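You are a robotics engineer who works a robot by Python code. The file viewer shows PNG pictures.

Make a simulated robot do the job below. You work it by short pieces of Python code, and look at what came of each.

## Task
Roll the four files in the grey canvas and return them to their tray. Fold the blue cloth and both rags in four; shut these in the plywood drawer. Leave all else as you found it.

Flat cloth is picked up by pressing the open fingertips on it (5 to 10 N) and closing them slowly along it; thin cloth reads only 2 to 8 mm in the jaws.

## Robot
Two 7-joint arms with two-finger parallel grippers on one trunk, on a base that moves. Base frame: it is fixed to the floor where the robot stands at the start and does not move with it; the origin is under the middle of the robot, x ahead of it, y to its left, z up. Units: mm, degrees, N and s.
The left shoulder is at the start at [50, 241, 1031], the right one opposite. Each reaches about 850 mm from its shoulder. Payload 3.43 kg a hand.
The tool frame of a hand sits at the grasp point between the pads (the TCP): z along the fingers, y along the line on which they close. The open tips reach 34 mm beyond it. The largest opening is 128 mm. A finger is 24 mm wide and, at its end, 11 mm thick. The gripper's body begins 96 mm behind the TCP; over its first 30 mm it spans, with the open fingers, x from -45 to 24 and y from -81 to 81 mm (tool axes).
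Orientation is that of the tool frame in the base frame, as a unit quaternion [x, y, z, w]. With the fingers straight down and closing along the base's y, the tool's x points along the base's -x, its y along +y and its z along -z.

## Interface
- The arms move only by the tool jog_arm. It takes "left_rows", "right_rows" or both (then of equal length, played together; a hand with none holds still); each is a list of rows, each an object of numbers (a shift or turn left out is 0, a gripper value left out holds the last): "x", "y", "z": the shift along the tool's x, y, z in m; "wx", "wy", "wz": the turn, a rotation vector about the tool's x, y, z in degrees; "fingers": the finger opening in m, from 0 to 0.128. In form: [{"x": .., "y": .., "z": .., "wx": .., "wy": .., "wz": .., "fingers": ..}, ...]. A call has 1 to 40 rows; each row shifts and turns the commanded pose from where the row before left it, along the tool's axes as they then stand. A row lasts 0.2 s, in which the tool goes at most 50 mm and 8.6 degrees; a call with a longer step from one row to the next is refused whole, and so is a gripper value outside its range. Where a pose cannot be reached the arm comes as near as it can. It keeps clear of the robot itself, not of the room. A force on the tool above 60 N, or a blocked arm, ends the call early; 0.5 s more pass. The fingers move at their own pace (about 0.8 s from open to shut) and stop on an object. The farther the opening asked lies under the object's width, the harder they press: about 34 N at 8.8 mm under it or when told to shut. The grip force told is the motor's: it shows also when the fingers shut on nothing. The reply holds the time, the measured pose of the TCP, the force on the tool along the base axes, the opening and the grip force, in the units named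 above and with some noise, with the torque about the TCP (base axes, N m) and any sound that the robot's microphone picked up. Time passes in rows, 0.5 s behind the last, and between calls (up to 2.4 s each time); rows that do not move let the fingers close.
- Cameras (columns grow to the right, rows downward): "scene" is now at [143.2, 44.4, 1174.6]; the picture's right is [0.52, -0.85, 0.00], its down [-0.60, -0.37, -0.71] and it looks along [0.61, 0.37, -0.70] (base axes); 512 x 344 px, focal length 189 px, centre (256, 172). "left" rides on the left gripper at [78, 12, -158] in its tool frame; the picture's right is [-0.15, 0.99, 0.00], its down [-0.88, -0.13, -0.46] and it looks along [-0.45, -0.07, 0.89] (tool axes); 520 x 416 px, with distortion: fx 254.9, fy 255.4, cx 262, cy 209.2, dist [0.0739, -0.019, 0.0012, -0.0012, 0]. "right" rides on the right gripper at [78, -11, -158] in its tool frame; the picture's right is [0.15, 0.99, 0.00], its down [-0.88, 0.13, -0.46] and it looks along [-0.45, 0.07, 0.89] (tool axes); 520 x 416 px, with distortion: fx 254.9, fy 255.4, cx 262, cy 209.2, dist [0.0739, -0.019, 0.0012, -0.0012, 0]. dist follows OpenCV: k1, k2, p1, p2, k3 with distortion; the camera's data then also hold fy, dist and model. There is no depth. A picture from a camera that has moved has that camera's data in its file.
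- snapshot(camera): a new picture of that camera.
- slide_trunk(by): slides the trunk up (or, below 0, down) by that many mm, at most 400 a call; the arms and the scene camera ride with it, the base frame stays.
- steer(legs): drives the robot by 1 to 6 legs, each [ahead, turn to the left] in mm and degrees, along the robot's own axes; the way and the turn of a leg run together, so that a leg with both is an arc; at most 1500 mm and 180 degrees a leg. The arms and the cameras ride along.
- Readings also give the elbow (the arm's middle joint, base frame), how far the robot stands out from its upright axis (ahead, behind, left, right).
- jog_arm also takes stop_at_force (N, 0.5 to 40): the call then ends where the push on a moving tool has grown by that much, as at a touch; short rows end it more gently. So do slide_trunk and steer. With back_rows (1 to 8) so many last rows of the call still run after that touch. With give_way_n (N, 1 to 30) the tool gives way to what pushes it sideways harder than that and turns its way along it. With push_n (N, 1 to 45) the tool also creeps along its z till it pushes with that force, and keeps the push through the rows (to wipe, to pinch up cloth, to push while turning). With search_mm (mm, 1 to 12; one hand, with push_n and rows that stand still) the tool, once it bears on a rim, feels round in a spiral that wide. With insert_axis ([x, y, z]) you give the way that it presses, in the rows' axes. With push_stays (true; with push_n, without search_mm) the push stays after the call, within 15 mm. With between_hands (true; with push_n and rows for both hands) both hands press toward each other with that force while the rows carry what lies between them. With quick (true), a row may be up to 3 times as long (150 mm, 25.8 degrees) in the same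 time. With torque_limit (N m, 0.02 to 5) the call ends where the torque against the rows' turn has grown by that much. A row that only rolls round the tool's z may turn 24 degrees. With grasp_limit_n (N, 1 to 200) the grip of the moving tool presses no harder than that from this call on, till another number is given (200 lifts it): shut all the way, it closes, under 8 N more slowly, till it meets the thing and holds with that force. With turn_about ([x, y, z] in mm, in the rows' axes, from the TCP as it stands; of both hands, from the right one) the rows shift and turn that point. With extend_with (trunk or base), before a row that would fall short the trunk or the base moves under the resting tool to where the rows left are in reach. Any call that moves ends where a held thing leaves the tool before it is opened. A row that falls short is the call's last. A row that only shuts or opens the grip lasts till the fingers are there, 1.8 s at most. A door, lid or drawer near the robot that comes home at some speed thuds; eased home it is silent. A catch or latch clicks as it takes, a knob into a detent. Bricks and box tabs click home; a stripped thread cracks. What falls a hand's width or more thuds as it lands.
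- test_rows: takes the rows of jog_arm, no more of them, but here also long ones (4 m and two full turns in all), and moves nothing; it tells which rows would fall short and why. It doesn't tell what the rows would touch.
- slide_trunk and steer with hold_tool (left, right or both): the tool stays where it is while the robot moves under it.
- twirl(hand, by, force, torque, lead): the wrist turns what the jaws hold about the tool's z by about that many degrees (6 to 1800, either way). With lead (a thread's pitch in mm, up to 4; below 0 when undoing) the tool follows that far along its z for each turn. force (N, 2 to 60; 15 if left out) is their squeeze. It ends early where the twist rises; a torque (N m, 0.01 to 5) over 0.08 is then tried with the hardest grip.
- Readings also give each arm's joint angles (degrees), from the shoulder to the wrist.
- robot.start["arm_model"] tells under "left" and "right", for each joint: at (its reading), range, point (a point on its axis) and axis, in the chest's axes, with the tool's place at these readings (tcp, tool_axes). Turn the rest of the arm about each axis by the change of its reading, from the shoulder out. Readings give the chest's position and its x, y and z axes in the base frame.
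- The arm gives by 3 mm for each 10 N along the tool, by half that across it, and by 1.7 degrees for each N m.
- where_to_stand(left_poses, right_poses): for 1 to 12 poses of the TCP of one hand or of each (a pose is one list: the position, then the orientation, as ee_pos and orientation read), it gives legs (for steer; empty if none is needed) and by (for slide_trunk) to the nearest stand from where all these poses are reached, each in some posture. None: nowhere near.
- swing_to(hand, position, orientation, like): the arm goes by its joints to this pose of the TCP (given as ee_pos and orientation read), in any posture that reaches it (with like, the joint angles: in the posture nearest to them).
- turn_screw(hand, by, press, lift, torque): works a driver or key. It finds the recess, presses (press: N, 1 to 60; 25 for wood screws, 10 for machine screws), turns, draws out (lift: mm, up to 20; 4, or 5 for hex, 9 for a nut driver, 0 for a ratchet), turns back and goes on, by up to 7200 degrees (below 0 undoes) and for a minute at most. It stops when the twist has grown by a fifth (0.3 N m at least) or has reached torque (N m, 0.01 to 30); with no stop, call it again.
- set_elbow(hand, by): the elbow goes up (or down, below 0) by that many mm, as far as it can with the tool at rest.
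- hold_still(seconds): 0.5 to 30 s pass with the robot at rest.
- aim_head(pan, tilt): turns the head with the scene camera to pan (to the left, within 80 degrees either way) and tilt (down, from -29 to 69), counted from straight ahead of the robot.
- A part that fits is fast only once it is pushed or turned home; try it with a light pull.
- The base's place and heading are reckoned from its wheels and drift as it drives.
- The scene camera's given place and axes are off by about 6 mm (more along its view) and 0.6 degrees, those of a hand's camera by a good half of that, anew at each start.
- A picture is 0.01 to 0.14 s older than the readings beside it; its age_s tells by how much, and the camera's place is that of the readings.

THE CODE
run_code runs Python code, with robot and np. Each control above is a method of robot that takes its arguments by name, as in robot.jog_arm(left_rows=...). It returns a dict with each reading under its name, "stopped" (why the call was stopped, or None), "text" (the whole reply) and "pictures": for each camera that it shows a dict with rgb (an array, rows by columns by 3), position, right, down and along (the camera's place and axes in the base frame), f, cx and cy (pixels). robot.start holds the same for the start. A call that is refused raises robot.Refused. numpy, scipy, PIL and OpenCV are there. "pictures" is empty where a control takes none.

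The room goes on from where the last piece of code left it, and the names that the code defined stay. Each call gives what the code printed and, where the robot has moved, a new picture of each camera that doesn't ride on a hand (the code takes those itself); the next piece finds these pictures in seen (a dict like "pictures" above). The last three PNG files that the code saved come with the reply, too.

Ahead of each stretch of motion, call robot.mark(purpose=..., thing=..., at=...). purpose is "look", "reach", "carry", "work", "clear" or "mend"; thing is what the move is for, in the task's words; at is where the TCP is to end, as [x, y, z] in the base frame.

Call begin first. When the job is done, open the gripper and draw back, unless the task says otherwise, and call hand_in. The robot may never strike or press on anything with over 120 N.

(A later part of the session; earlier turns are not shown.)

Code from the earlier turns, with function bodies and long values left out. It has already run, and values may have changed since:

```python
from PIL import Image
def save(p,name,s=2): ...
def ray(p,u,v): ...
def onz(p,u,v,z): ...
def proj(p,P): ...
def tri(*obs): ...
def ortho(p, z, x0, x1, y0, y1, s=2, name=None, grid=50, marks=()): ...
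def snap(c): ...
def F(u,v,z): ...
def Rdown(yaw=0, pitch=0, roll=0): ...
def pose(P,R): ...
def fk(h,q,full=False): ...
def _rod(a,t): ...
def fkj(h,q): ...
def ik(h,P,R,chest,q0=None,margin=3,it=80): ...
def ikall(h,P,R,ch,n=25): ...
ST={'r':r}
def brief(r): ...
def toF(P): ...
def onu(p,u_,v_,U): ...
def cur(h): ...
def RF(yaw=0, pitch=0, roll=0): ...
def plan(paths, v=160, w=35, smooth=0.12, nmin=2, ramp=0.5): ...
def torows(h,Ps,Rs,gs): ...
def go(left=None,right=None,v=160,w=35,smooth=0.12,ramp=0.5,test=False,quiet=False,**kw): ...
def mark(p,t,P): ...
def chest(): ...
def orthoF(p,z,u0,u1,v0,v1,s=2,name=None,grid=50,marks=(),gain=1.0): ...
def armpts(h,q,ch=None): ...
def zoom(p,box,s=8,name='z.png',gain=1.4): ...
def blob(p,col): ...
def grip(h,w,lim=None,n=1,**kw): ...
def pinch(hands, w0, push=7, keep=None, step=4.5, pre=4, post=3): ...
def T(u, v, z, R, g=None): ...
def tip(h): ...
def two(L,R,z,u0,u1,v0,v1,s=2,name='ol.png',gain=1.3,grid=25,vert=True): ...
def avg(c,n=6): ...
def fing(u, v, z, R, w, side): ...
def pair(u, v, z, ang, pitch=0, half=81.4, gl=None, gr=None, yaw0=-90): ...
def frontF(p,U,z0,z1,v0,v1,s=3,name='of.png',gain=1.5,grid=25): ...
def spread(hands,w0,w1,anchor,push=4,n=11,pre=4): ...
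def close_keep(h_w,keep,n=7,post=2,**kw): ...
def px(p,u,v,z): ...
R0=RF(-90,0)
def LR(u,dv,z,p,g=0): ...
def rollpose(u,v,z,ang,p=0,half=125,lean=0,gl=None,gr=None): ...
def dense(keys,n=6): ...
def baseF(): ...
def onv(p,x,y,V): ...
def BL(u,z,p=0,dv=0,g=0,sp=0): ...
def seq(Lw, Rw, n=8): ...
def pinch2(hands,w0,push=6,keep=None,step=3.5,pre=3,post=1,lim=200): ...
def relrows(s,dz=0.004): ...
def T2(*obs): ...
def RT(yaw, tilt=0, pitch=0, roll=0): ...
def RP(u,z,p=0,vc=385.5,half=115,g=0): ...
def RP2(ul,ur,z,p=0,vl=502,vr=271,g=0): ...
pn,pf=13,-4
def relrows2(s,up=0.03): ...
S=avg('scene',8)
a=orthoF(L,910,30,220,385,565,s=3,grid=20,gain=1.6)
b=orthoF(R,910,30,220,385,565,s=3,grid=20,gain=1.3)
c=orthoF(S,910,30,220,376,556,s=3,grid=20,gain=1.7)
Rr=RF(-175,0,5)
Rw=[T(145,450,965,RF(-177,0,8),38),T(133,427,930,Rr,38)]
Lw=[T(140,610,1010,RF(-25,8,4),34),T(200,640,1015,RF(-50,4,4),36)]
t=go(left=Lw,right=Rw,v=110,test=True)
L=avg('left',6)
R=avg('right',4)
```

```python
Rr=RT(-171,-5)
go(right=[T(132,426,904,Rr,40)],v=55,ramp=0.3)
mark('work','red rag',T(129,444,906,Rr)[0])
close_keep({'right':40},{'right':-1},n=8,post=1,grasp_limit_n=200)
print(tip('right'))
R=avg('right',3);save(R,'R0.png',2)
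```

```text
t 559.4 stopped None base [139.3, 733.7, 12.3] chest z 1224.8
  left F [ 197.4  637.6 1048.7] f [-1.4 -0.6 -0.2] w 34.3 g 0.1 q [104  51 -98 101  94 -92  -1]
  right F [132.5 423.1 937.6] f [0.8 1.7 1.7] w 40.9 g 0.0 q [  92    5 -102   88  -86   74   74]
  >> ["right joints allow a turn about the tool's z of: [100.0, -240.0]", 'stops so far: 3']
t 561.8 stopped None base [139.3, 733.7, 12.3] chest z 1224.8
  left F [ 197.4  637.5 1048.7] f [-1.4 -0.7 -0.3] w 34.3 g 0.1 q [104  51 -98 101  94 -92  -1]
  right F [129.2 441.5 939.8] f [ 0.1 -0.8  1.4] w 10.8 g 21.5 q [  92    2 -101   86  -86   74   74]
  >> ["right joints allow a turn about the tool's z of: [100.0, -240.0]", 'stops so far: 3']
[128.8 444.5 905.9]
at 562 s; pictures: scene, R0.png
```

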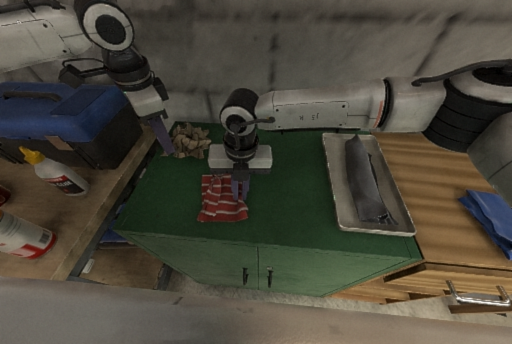

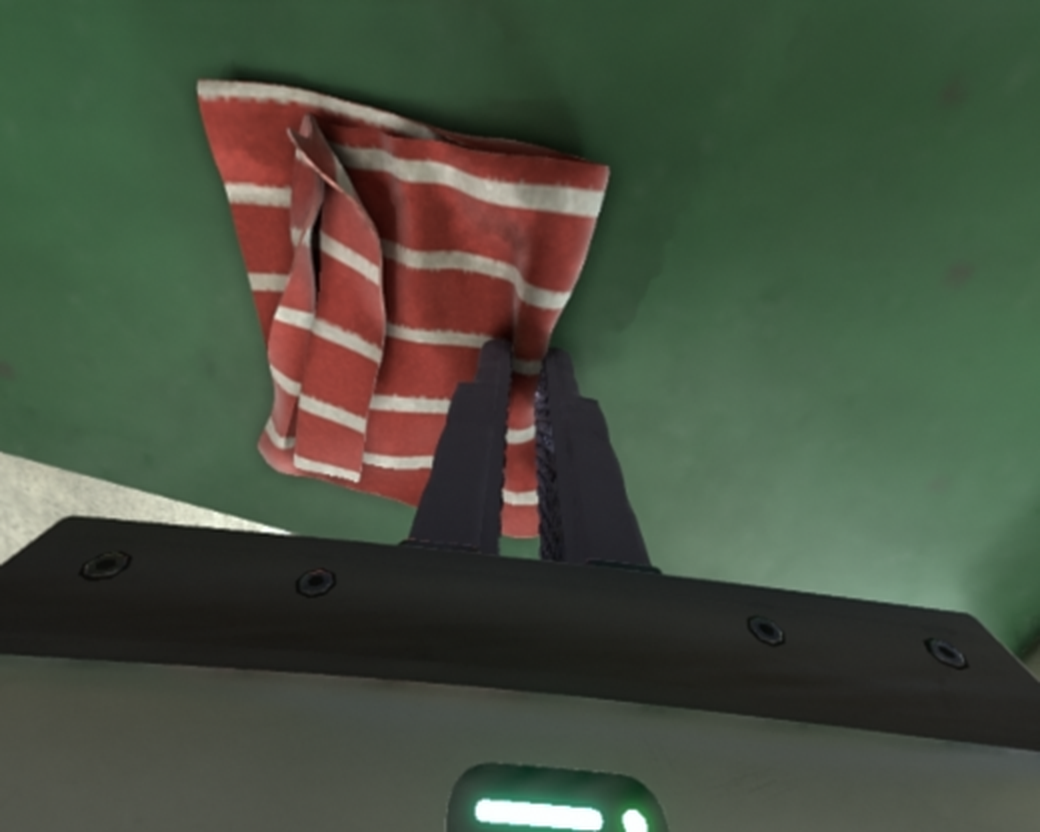

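```python
Rw=[T(128,441,930,RT(-172,-7),0),T(118,425,990,RF(-175,0,10),0),T(95,385,1058,RF(-180,2,12),0)]
mark('carry','red rag',T(100,-130,915,RF(-180,0,12))[0])
go(right=Rw,v=95,w=25,ramp=0.5,grasp_limit_n=30)
L=avg('left',3);R=avg('right',3);S=avg('scene',4)
save(L,'L.png',2);save(R,'R.png',2);zoom(S,(200,130,330,240),7,'S.png',1.6)
```

```text
t 564.7 stopped None base [139.3, 733.7, 12.3] chest z 1223.8
  left F [ 197.4  637.7 1048.7] f [-1.5 -0.5 -0.4] w 34.3 g 0.0 q [104  51 -98 101  94 -92  -1]
  right F [  93.5  377.9 1091.2] f [-0.1  0.5 -0.2] w 9.8 g 29.3 q [106  21 -89 108 -75  80  88]
  >> ["right joints allow a turn about the tool's z of: [140.0, -260.0]", 'stops so far: 3']
at 566 s; pictures: scene, L.png, R.png, S.png
```

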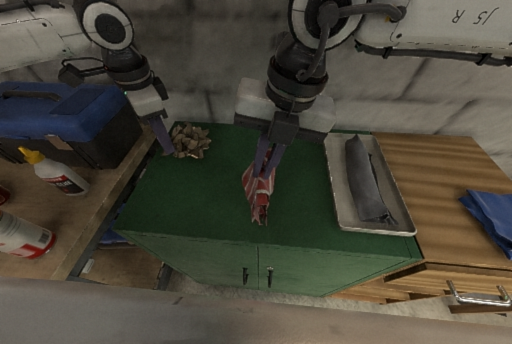

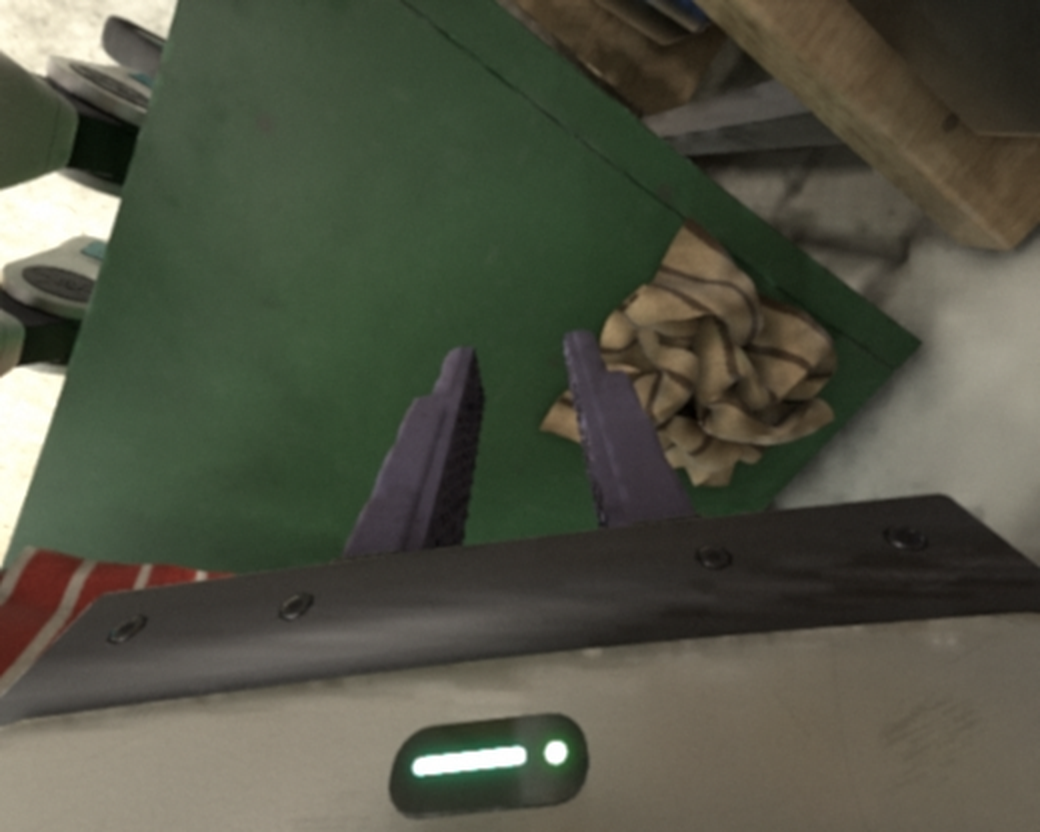

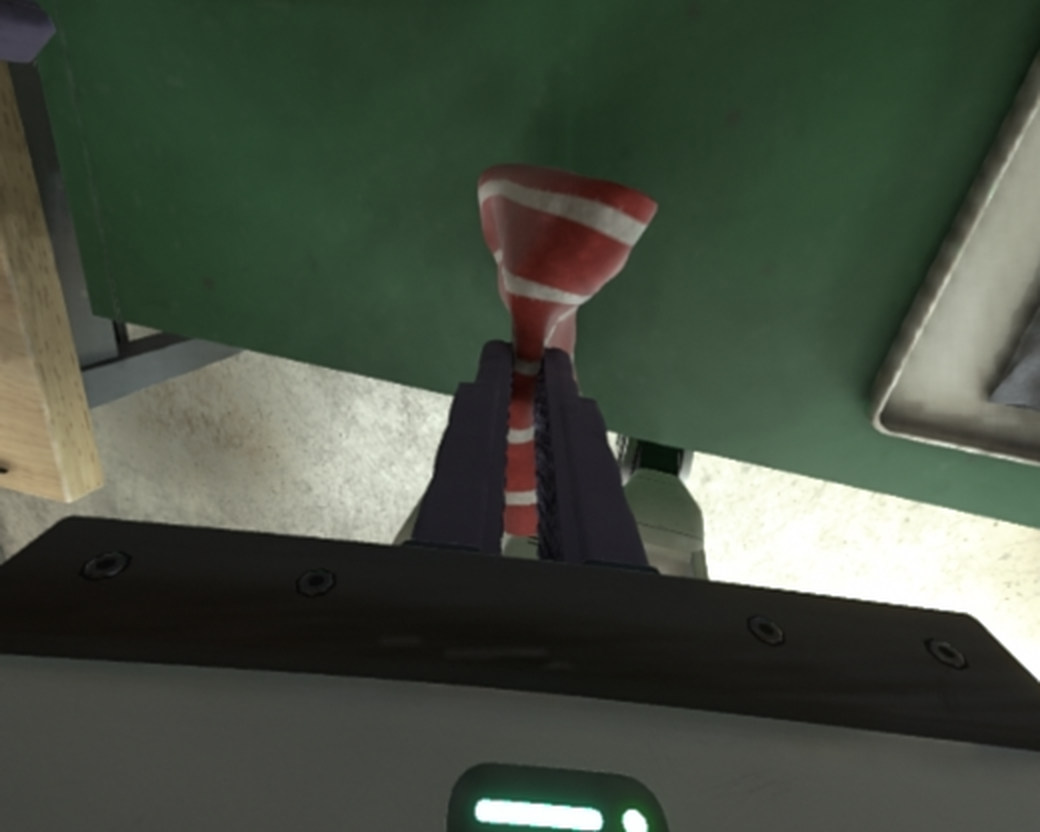

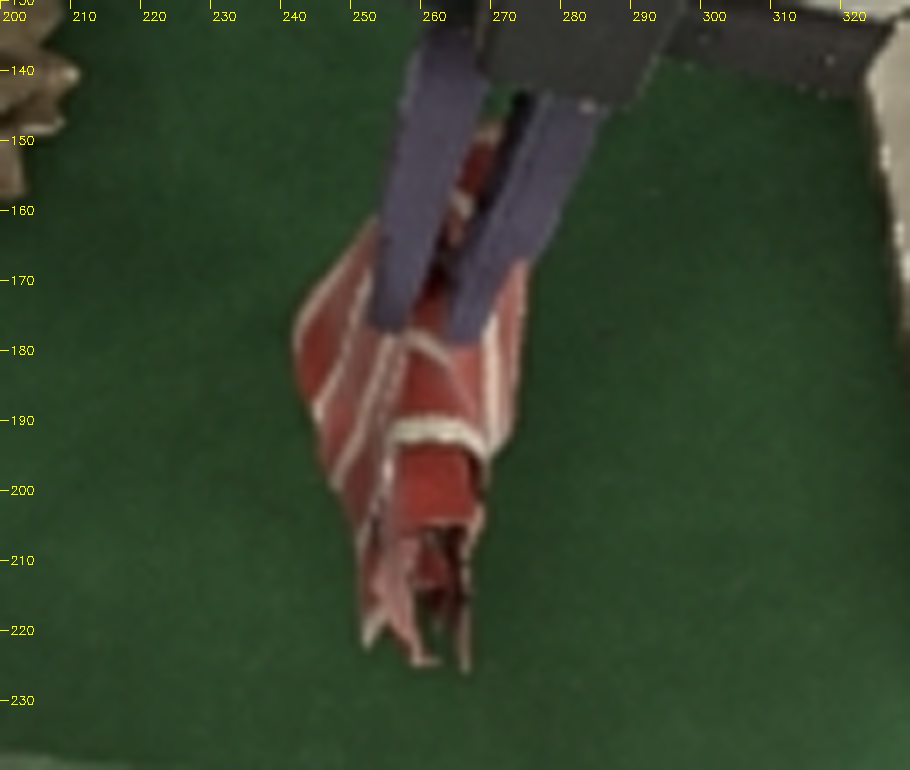

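```python
Rw=[T(86,260,1085,RF(-180,3,12),0),T(86,120,1092,RF(-180,3,12),0),T(98,35,1055,RF(-180,2,13),0),T(104,-15,1024,RF(-180,0,14),0),T(105,-62,996,RF(-180,0,15),0),T(105,-104,955,RF(-180,0,16),0),T(105,-132,920,RF(-180,0,16),0)]
t=go(right=Rw,v=110,test=True)
if 'every row' in t['text']:
    go(right=Rw,v=110,w=25,ramp=0.6)
    R=avg('right',3);S=avg('scene',4)
    save(R,'R.png',2);zoom(S,(392,150,512,280),7,'S.png',1.5)
```

```text
29 rows; every row is in reach
t 572.2 stopped None base [139.3, 733.7, 12.3] chest z 1225.2
  left F [ 197.4  637.6 1048.7] f [-1.3 -0.1 -0.1] w 34.3 g 0.0 q [104  51 -98 101  94 -92  -1]
  right F [ 104.8 -140.7  949.3] f [ 0.6 -0.4  2. ] w 9.8 g 29.3 q [ 86  87 -94  87 -74  82  -2]
  >> ["right joints allow a turn about the tool's z of: [170.0, -170.0]", 'stops so far: 3']
  ! right off by [-0.3  0.6 -3.4]
at 572 s; pictures: scene, R.png, S.png
```

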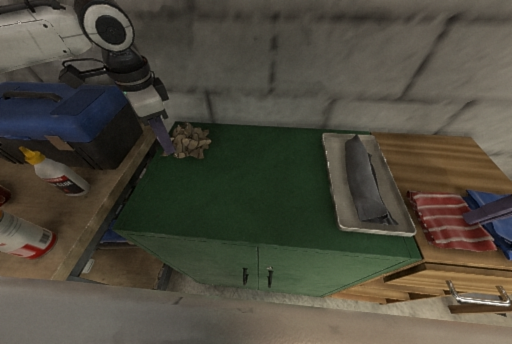

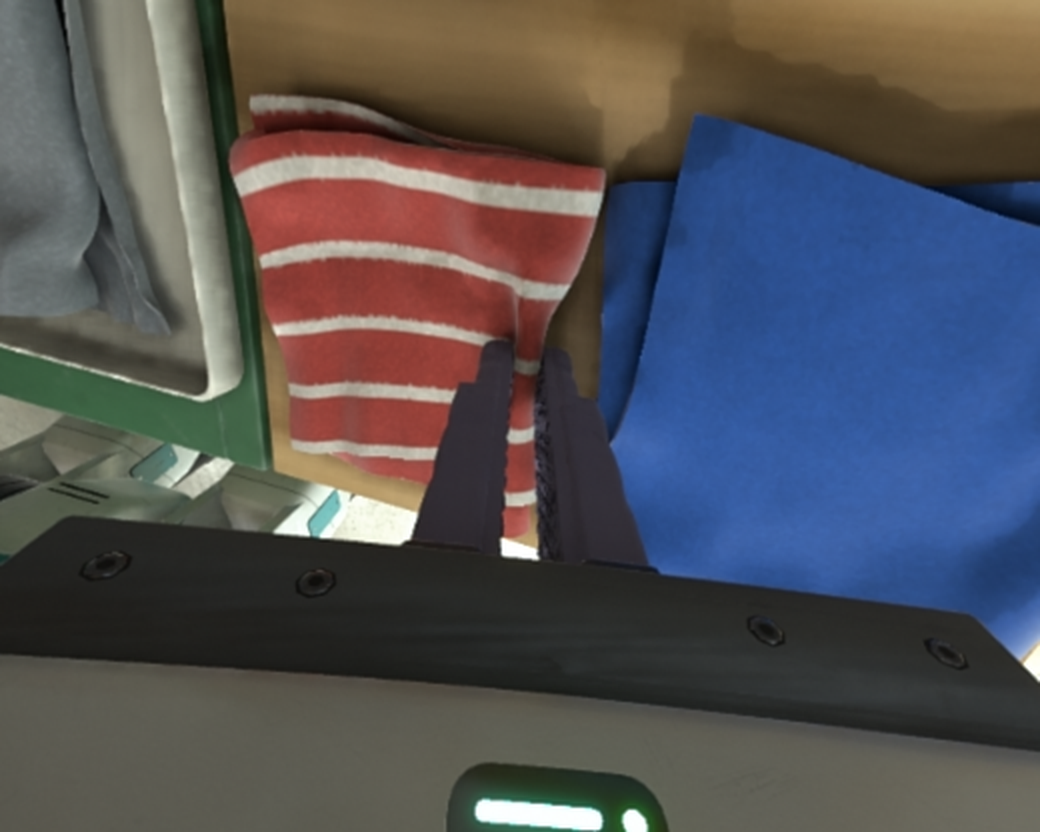

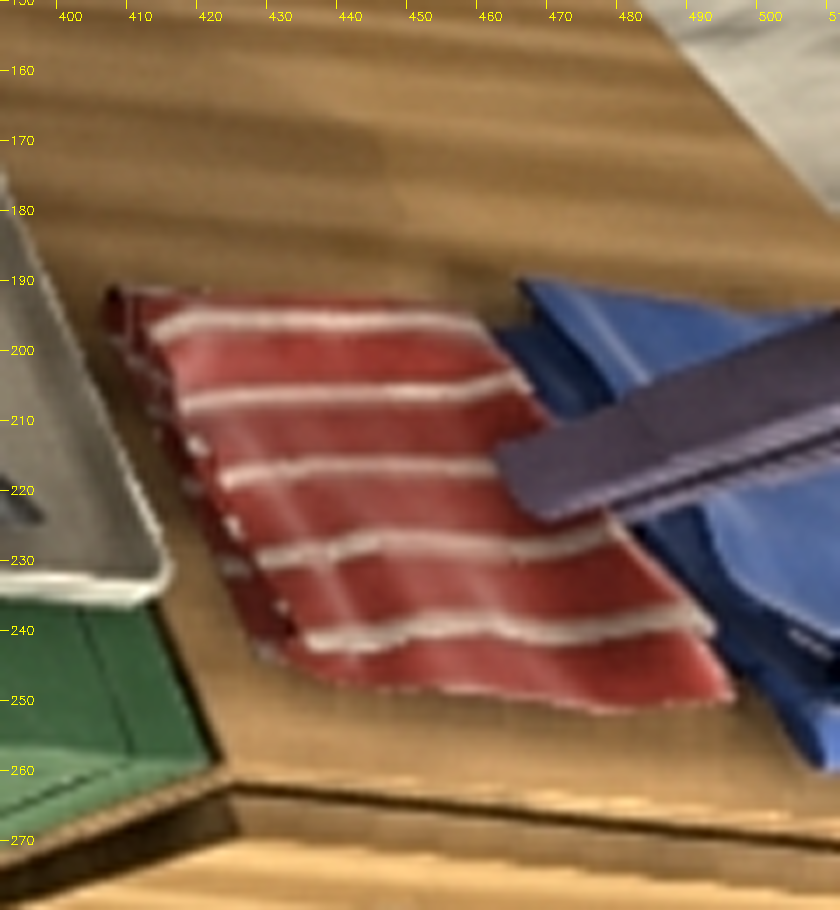

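```python
mark('clear','red rag',T(105,-135,975,RF(-180,0,12))[0])
rows=[{'y':0.002,'z':0.002,'fingers':0.016},{'y':0.003,'z':0.001,'fingers':0.024},{'y':0.001,'fingers':0.024},{'z':-0.003,'fingers':0.024},{'z':-0.010},{'z':-0.018},{'z':-0.018},{'z':-0.008}]
r=robot.jog_arm(right_rows=rows,grasp_limit_n=200);brief(r)
L=avg('left',8);R=avg('right',3);S=avg('scene',8)
a=orthoF(L,904,230,450,555,775,s=3.5,grid=20,gain=1.6);b=orthoF(S,904,230,450,546,766,s=3.5,grid=20,gain=1.9)
Image.fromarray(np.hstack([a,b])).save('o.png');save(R,'R.png',2);zoom(L,(255,100,435,260),6,'L.png',1.7)
```

```text
t 574.2 stopped None base [139.3, 733.8, 12.3] chest z 1225.2
  left F [ 197.4  637.6 1048.7] f [-1.3 -0.1 -0.1] w 34.3 g 0.0 q [104  51 -98 101  94 -92  -1]
  right F [ 105.  -161.5 1000.2] f [-1.6  0.7  0.3] w 23.8 g 0.1 q [ 89  87 -89  83 -74  91  -3]
  >> ["right joints allow a turn about the tool's z of: [170.0, -160.0]", 'stops so far: 3']
at 574 s; pictures: scene, o.png, R.png, L.png
```

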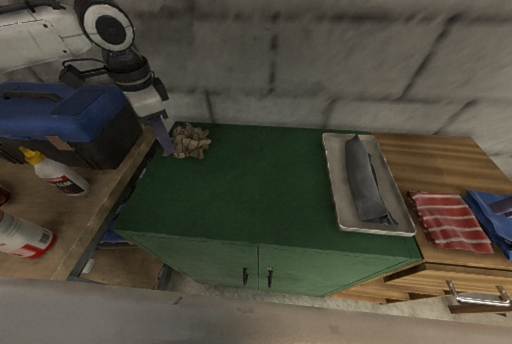

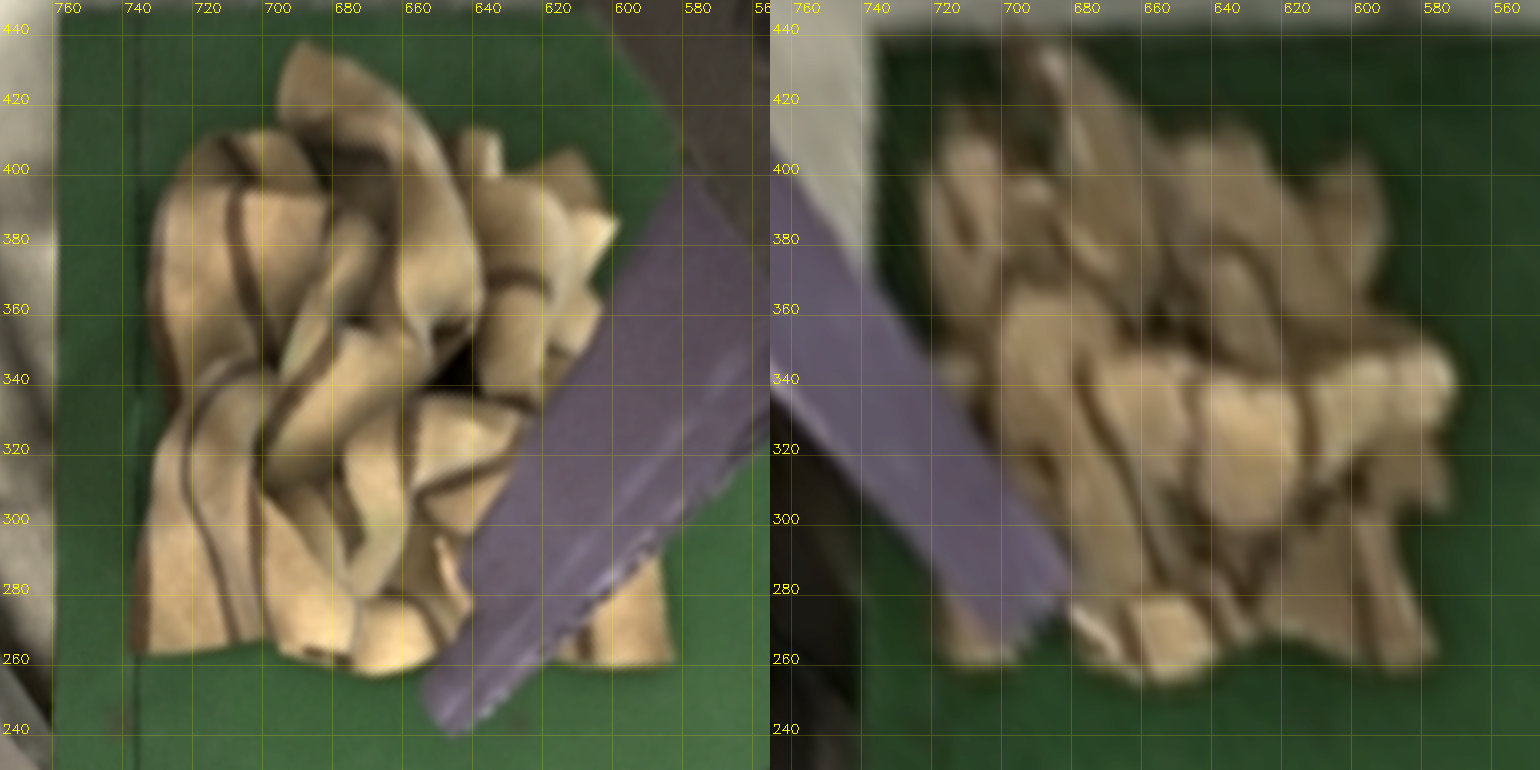

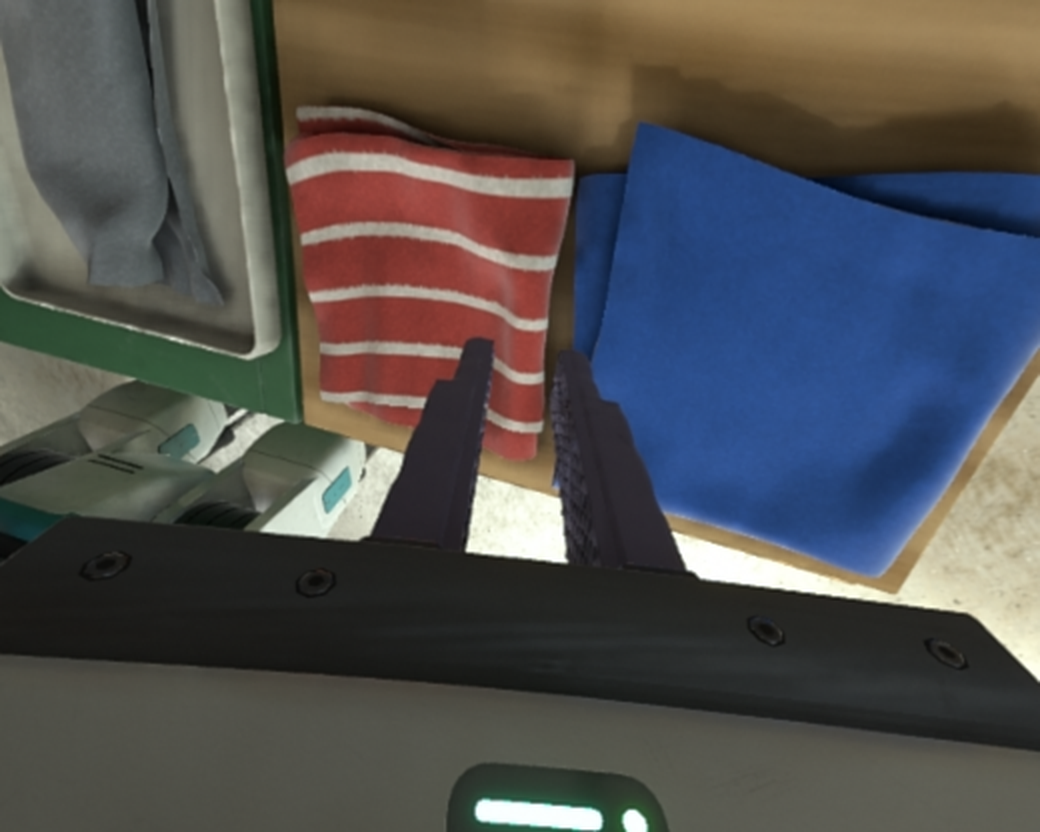

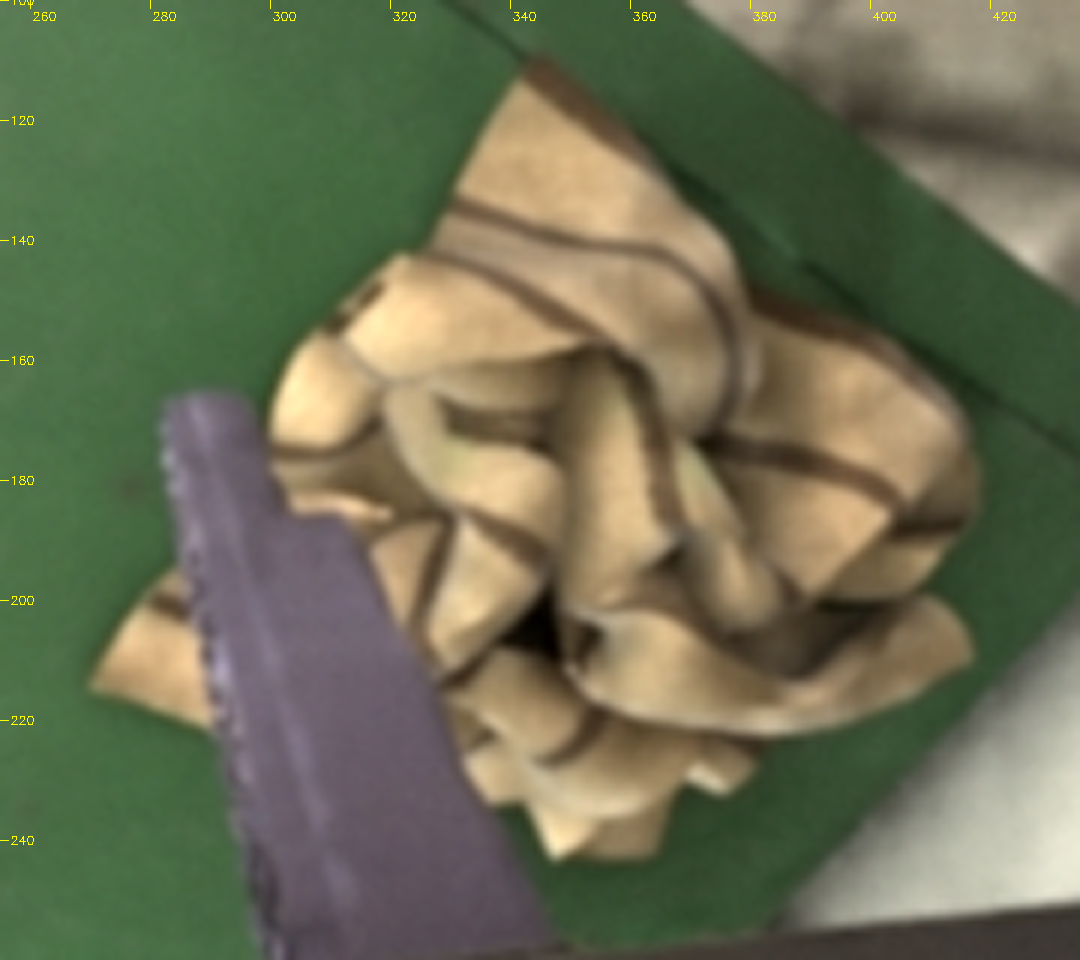

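```python
Lw=[T(240,612,965,RF(-80,1,1),36),T(257,602,925,R0,36),T(258,602,904,R0,36)]
Rw=[T(110,-40,1005,RF(-150,0,6),36),T(115,90,1005,RF(-120,0,2),36),T(120,170,1000,RF(-100,0,0),36)]
t=go(left=Lw,right=Rw,v=130,w=38,test=True)
if 'every row' in t['text']:
    mark('reach','tan rag',Lw[-1][0])
    go(left=Lw,right=Rw,v=130,w=38)
    L=avg('left',3);save(L,'L.png',2)
```

```text
16 rows; every row is in reach
t 577.6 stopped None base [139.3, 733.7, 12.3] chest z 1224.4
  left F [258.4 602.  938.1] f [-1.4  1.1  0.2] w 34.3 g 0.1 q [  90   38 -100   80   92  -80  -49]
  right F [ 119.2  170.2 1032.5] f [1.8 0.1 0.5] w 36.0 g 0.0 q [ 98  49 -91 116 -83  93 -12]
  >> ["left joints allow a turn about the tool's z of: [120.0, -220.0]", "right joints allow a turn about the tool's z of: [180.0, -160.0]", 'stops so far: 3']
at 578 s; pictures: scene, L.png
```

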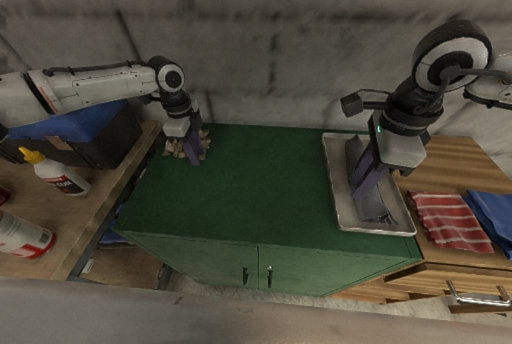

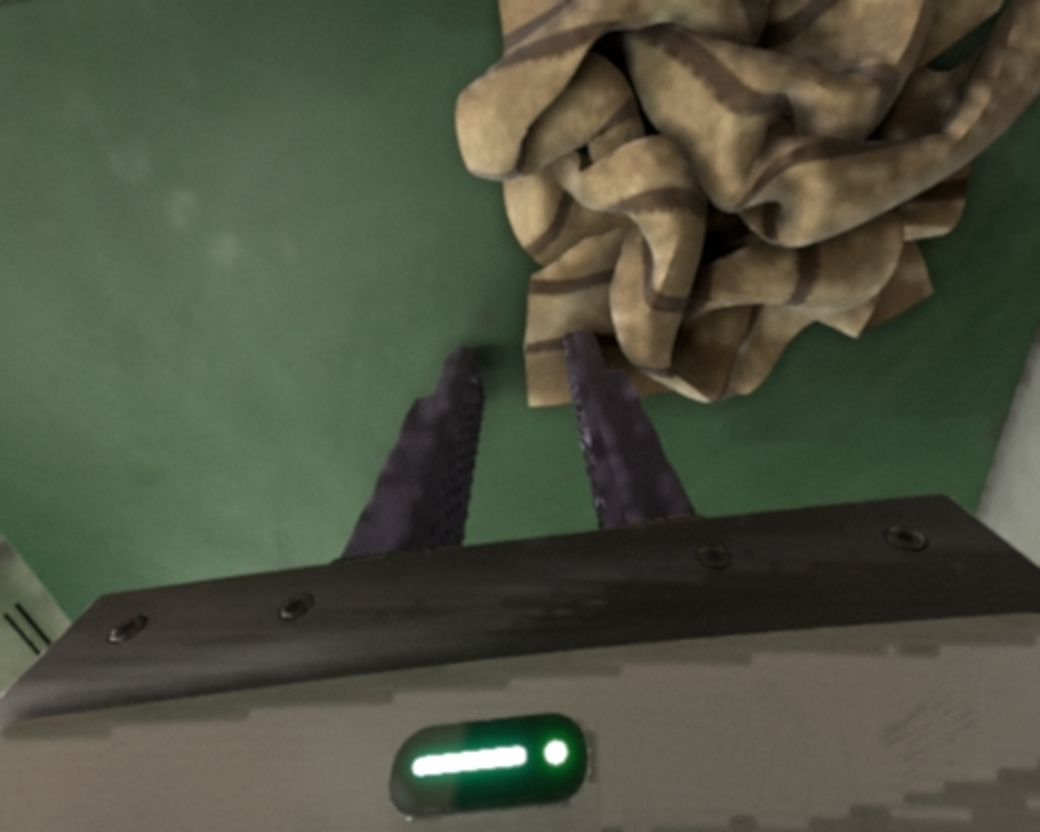

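```python
mark('work','tan rag',T(222,400,902,R0)[0])
go(left=[T(258,602,902,RF(-90,-1.5),36)],v=10,ramp=0.2,quiet=True,push_n=5)
z=tip('left')[2];print(z)
go(left=[T(222,400,z,RF(-90,-1.5),36)],v=75,ramp=0.6,push_n=5)
L=avg('left',3);S=avg('scene',6);save(L,'L.png',2);orthoF(S,903,150,450,330,760,s=2.6,name='o.png',grid=20,gain=1.9)
```

```text
901.5027888115442
t 582.2 stopped None base [139.3, 733.8, 12.3] chest z 1224.4
  left F [223.  400.5 935.9] f [-1.9  2.2  5.7] w 34.3 g 0.2 q [ 87  13 -96  75  90 -84 -28]
  right F [ 118.9  169.8 1032.8] f [0.3 0.8 0.5] w 36.0 g 0.0 q [ 98  49 -91 116 -83  92 -12]
  >> ["left joints allow a turn about the tool's z of: [140.0, -200.0]", 'stops so far: 3']
at 582 s; pictures: scene, L.png, o.png
```

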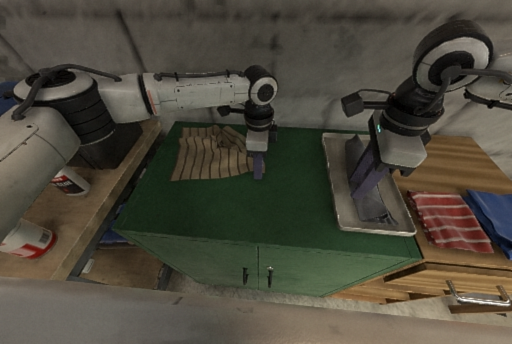

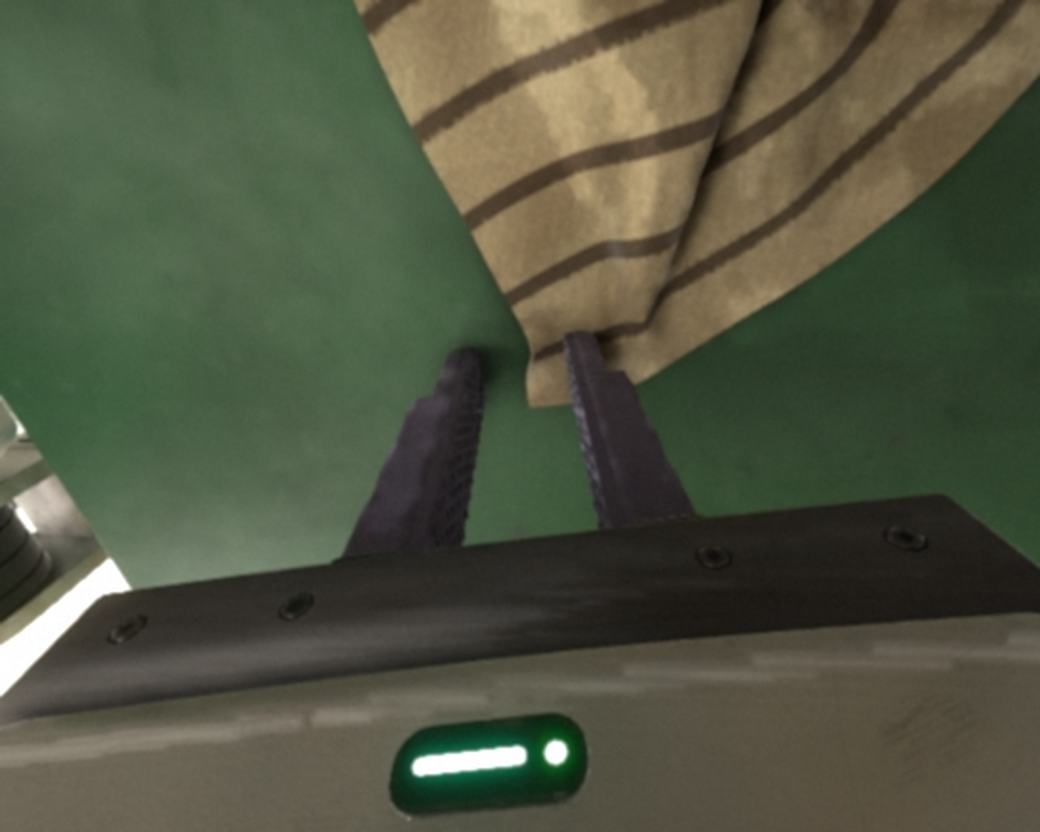

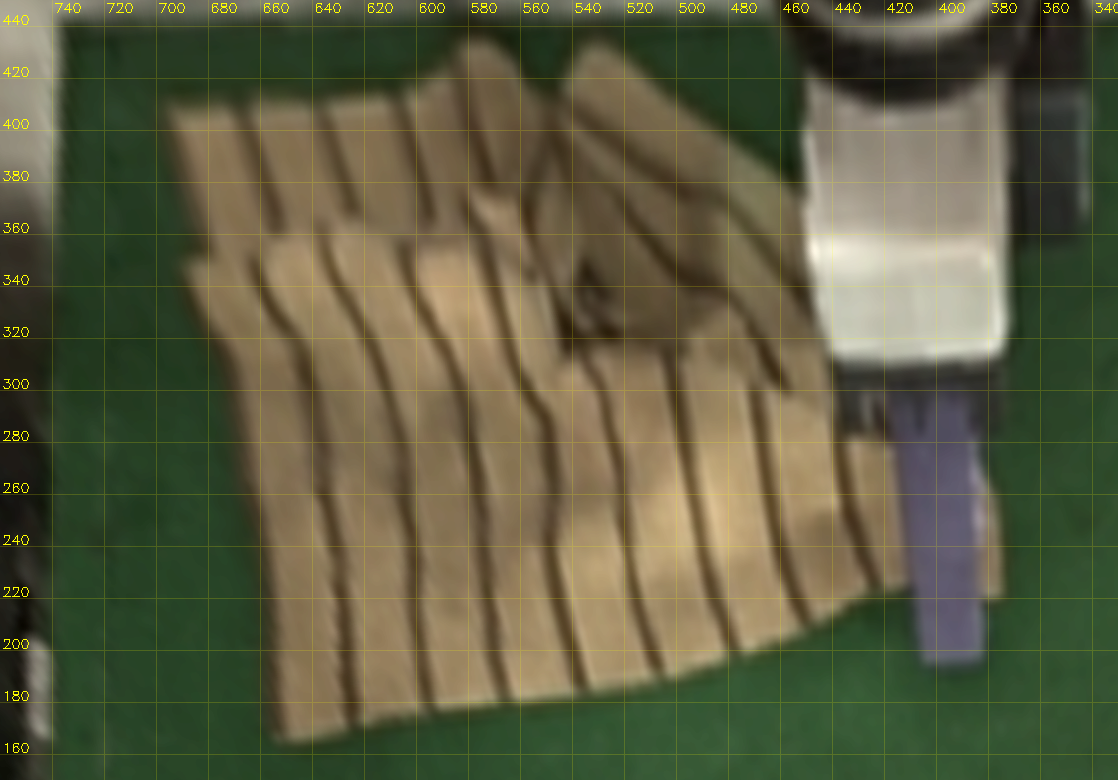

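```python
Lw=[T(222,405,935,R0,39),T(200,540,965,RT(-84,1),39),T(182,644,932,RT(-77,2),39)]
Rw=[T(135,185,995,RF(-96),39),T(185,300,970,RT(-84,1),39),T(229,404,932,RT(-73,2),39)]
t=go(left=Lw,right=Rw,v=140,w=38,test=True)
if 'every row' in t['text']:
    mark('reach','tan rag',T(182,644,903,RT(-77,2))[0])
    go(left=Lw,right=Rw,v=140,w=38)
    print('elbow',toF(ST['r']['left_elbow']))
    L=avg('left',4);R=avg('right',4)
    a=orthoF(L,902,130,250,580,700,s=6,grid=10,gain=1.4);b=orthoF(R,902,170,290,360,480,s=6,grid=10,gain=1.4)
    Image.fromarray(np.hstack([a,b])).save('o.png')
```

```text
13 rows; every row is in reach
t 585.3 stopped None base [139.3, 733.7, 12.3] chest z 1224.7
  left F [182.  643.8 963.9] f [-1.5  0.6  0.1] w 39.5 g 0.1 q [ 91  55 -96 102  88 -85 -31]
  right F [228.3 404.5 966.5] f [0.9 0.5 1.6] w 38.8 g 0.0 q [ 90   1 -95  67 -90  84 -40]
  >> ["left joints allow a turn about the tool's z of: [140.0, -200.0]", "right joints allow a turn about the tool's z of: [210.0, -130.0]", 'stops so far: 3']
elbow [ -41.2  846.3 1226. ]
at 585 s; pictures: scene, o.png
```

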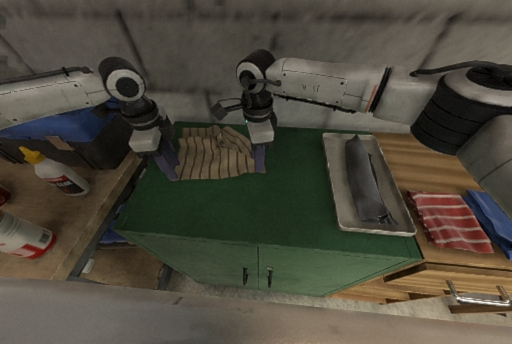

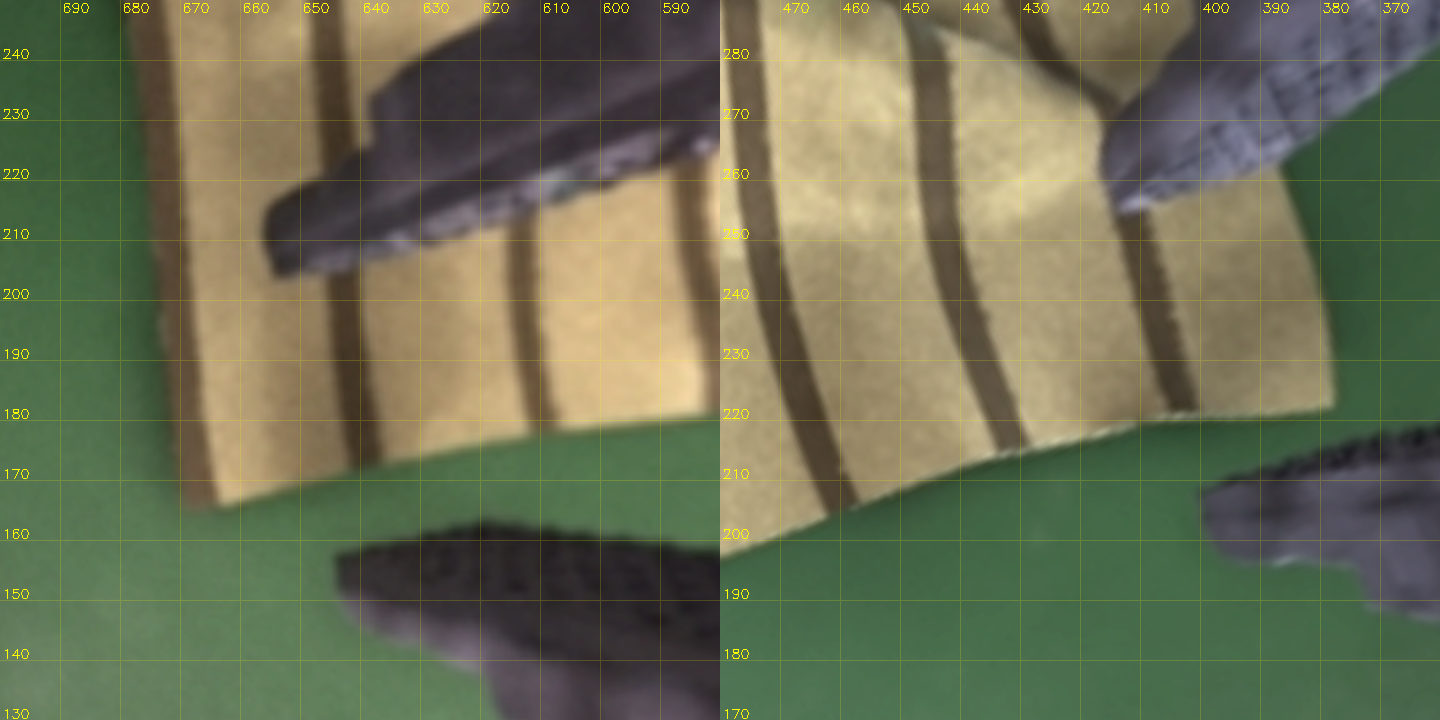

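```python
Rl=RT(-76,2);Rr=RT(-82,2)
go(left=[T(183,654,903.5,Rl,39)],right=[T(233,399,903.5,Rr,39)],v=60,ramp=0.3,quiet=True)
mark('work','tan rag',T(200,658,902,Rl)[0])
pinch2(['left','right'],39,push=6,keep={'left':1,'right':1},step=4,pre=2)
print(tip('left'),tip('right'),np.linalg.norm(tip('left')-tip('right')),'elbow',toF(ST['r']['left_elbow']))
L=avg('left',3);R=avg('right',3)
zoom(L,(190,110,330,230),6,'L.png',1.5);zoom(R,(190,110,330,230),6,'R.png',1.5)
```

```text
t 594.2 stopped None base [139.3, 733.7, 12.3] chest z 1224.7
  left F [199.4 657.1 935. ] f [-4.6 -1.7  6.9] w 2.8 g 17.4 q [ 87  54 -96  98  85 -81 -32]
  right F [249.3 401.4 935.5] f [-0.4 -0.2  5. ] w 2.8 g 15.6 q [ 87  -1 -96  60 -91  82 -37]
  >> ["left joints allow a turn about the tool's z of: [140.0, -200.0]", "right joints allow a turn about the tool's z of: [210.0, -130.0]", 'stops so far: 3']
[200.7 657.4 901. ] [250.6 401.8 901.5] 260.479164861847 elbow [ -38.5  844.7 1211.9]
at 594 s; pictures: scene, L.png, R.png
```

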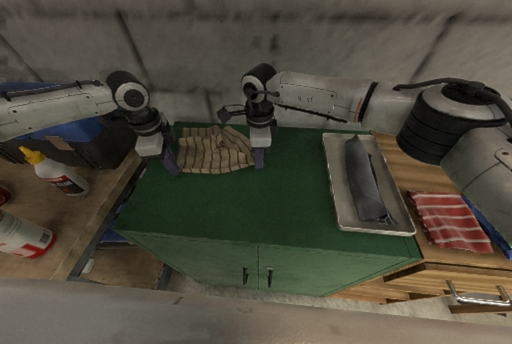

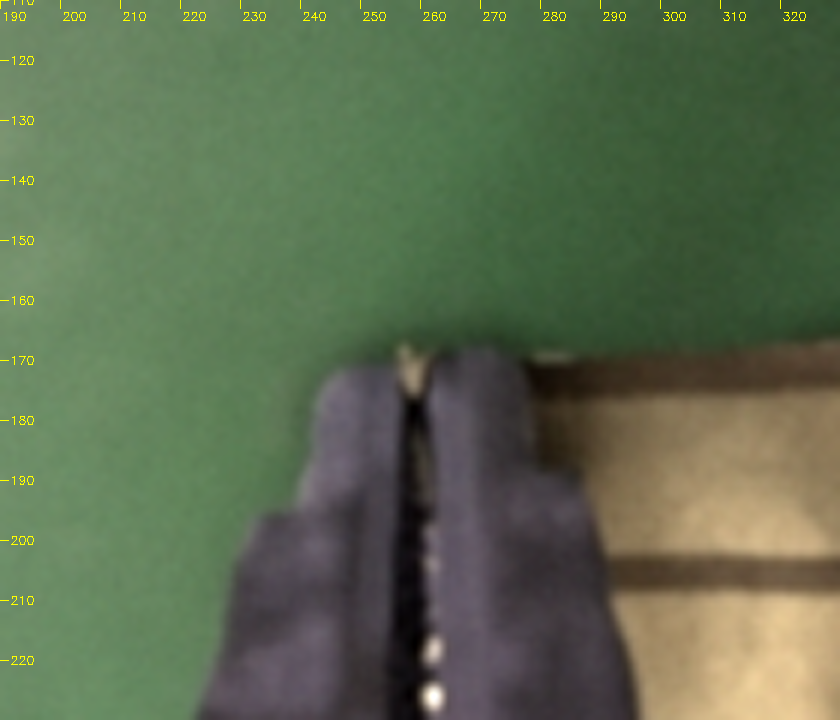

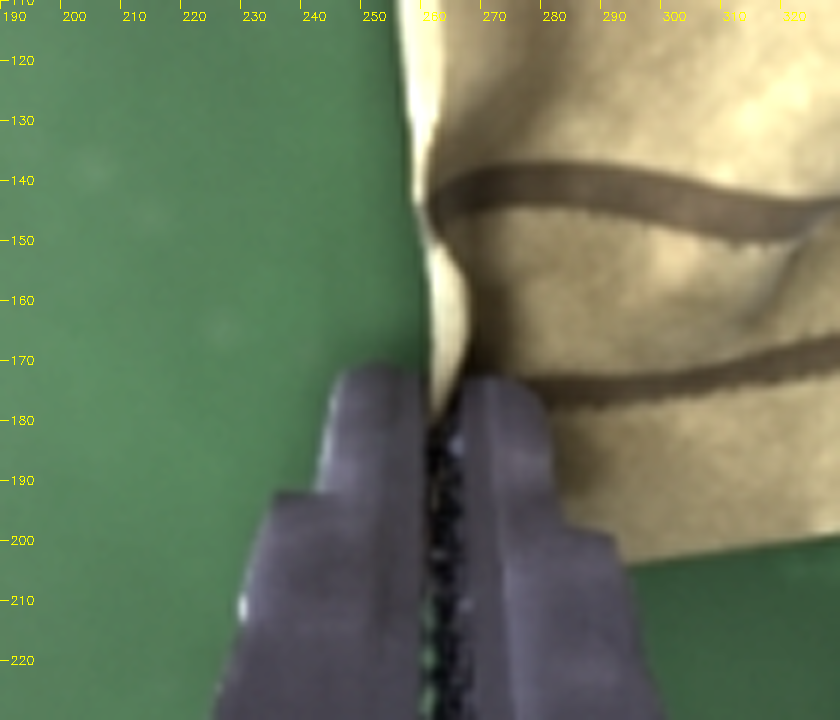

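```python
def PP(u,v,z,ang,half=129.5,p=0,g=0):
    a=np.radians(ang); d=np.array([-np.sin(a),np.cos(a)])*half; Rq=RF(-90+ang,p)
    return T(u+d[0],v+d[1],z,Rq,g),T(u-d[0],v-d[1],z,Rq,g)
w=[PP(222,527,915,11),PP(170,470,975,7),PP(92,412,1045,2),PP(45,388,1115,0),PP(22,385,1172,0)]
Lw=[x[0] for x in w];Rw=[x[1] for x in w]
t=go(left=Lw,right=Rw,v=110,test=True)
if 'every row' in t['text']:
    mark('work','tan rag',Lw[-1][0])
    go(left=Lw,right=Rw,v=110,w=30,ramp=0.6,grasp_limit_n=30)
    L=avg('left',3);R=avg('right',3);S=avg('scene',4)
    save(L,'L.png',2);save(R,'R.png',2);zoom(S,(140,145,390,265),5,'S.png',1.6)
```

```text
21 rows; every row is in reach
t 599.1 stopped None base [139.3, 733.7, 12.3] chest z 1225.0
  left F [  20.8  516.1 1202.7] f [-0.1  2.2 -1.5] w 2.4 g 33.9 q [ 120   42  -79  119  126 -105   -7]
  right F [  23.6  254.8 1204.2] f [-1.   1.4 -0.8] w 2.4 g 34.1 q [120  34 -78 116 -55 103  -1]
  >> ["left joints allow a turn about the tool's z of: [170.0, -210.0]", "right joints allow a turn about the tool's z of: [210.0, -170.0]", 'stops so far: 3']
  ! left off by [-1.5  1.3 -3.3]
at 601 s; pictures: scene, L.png, R.png, S.png
```

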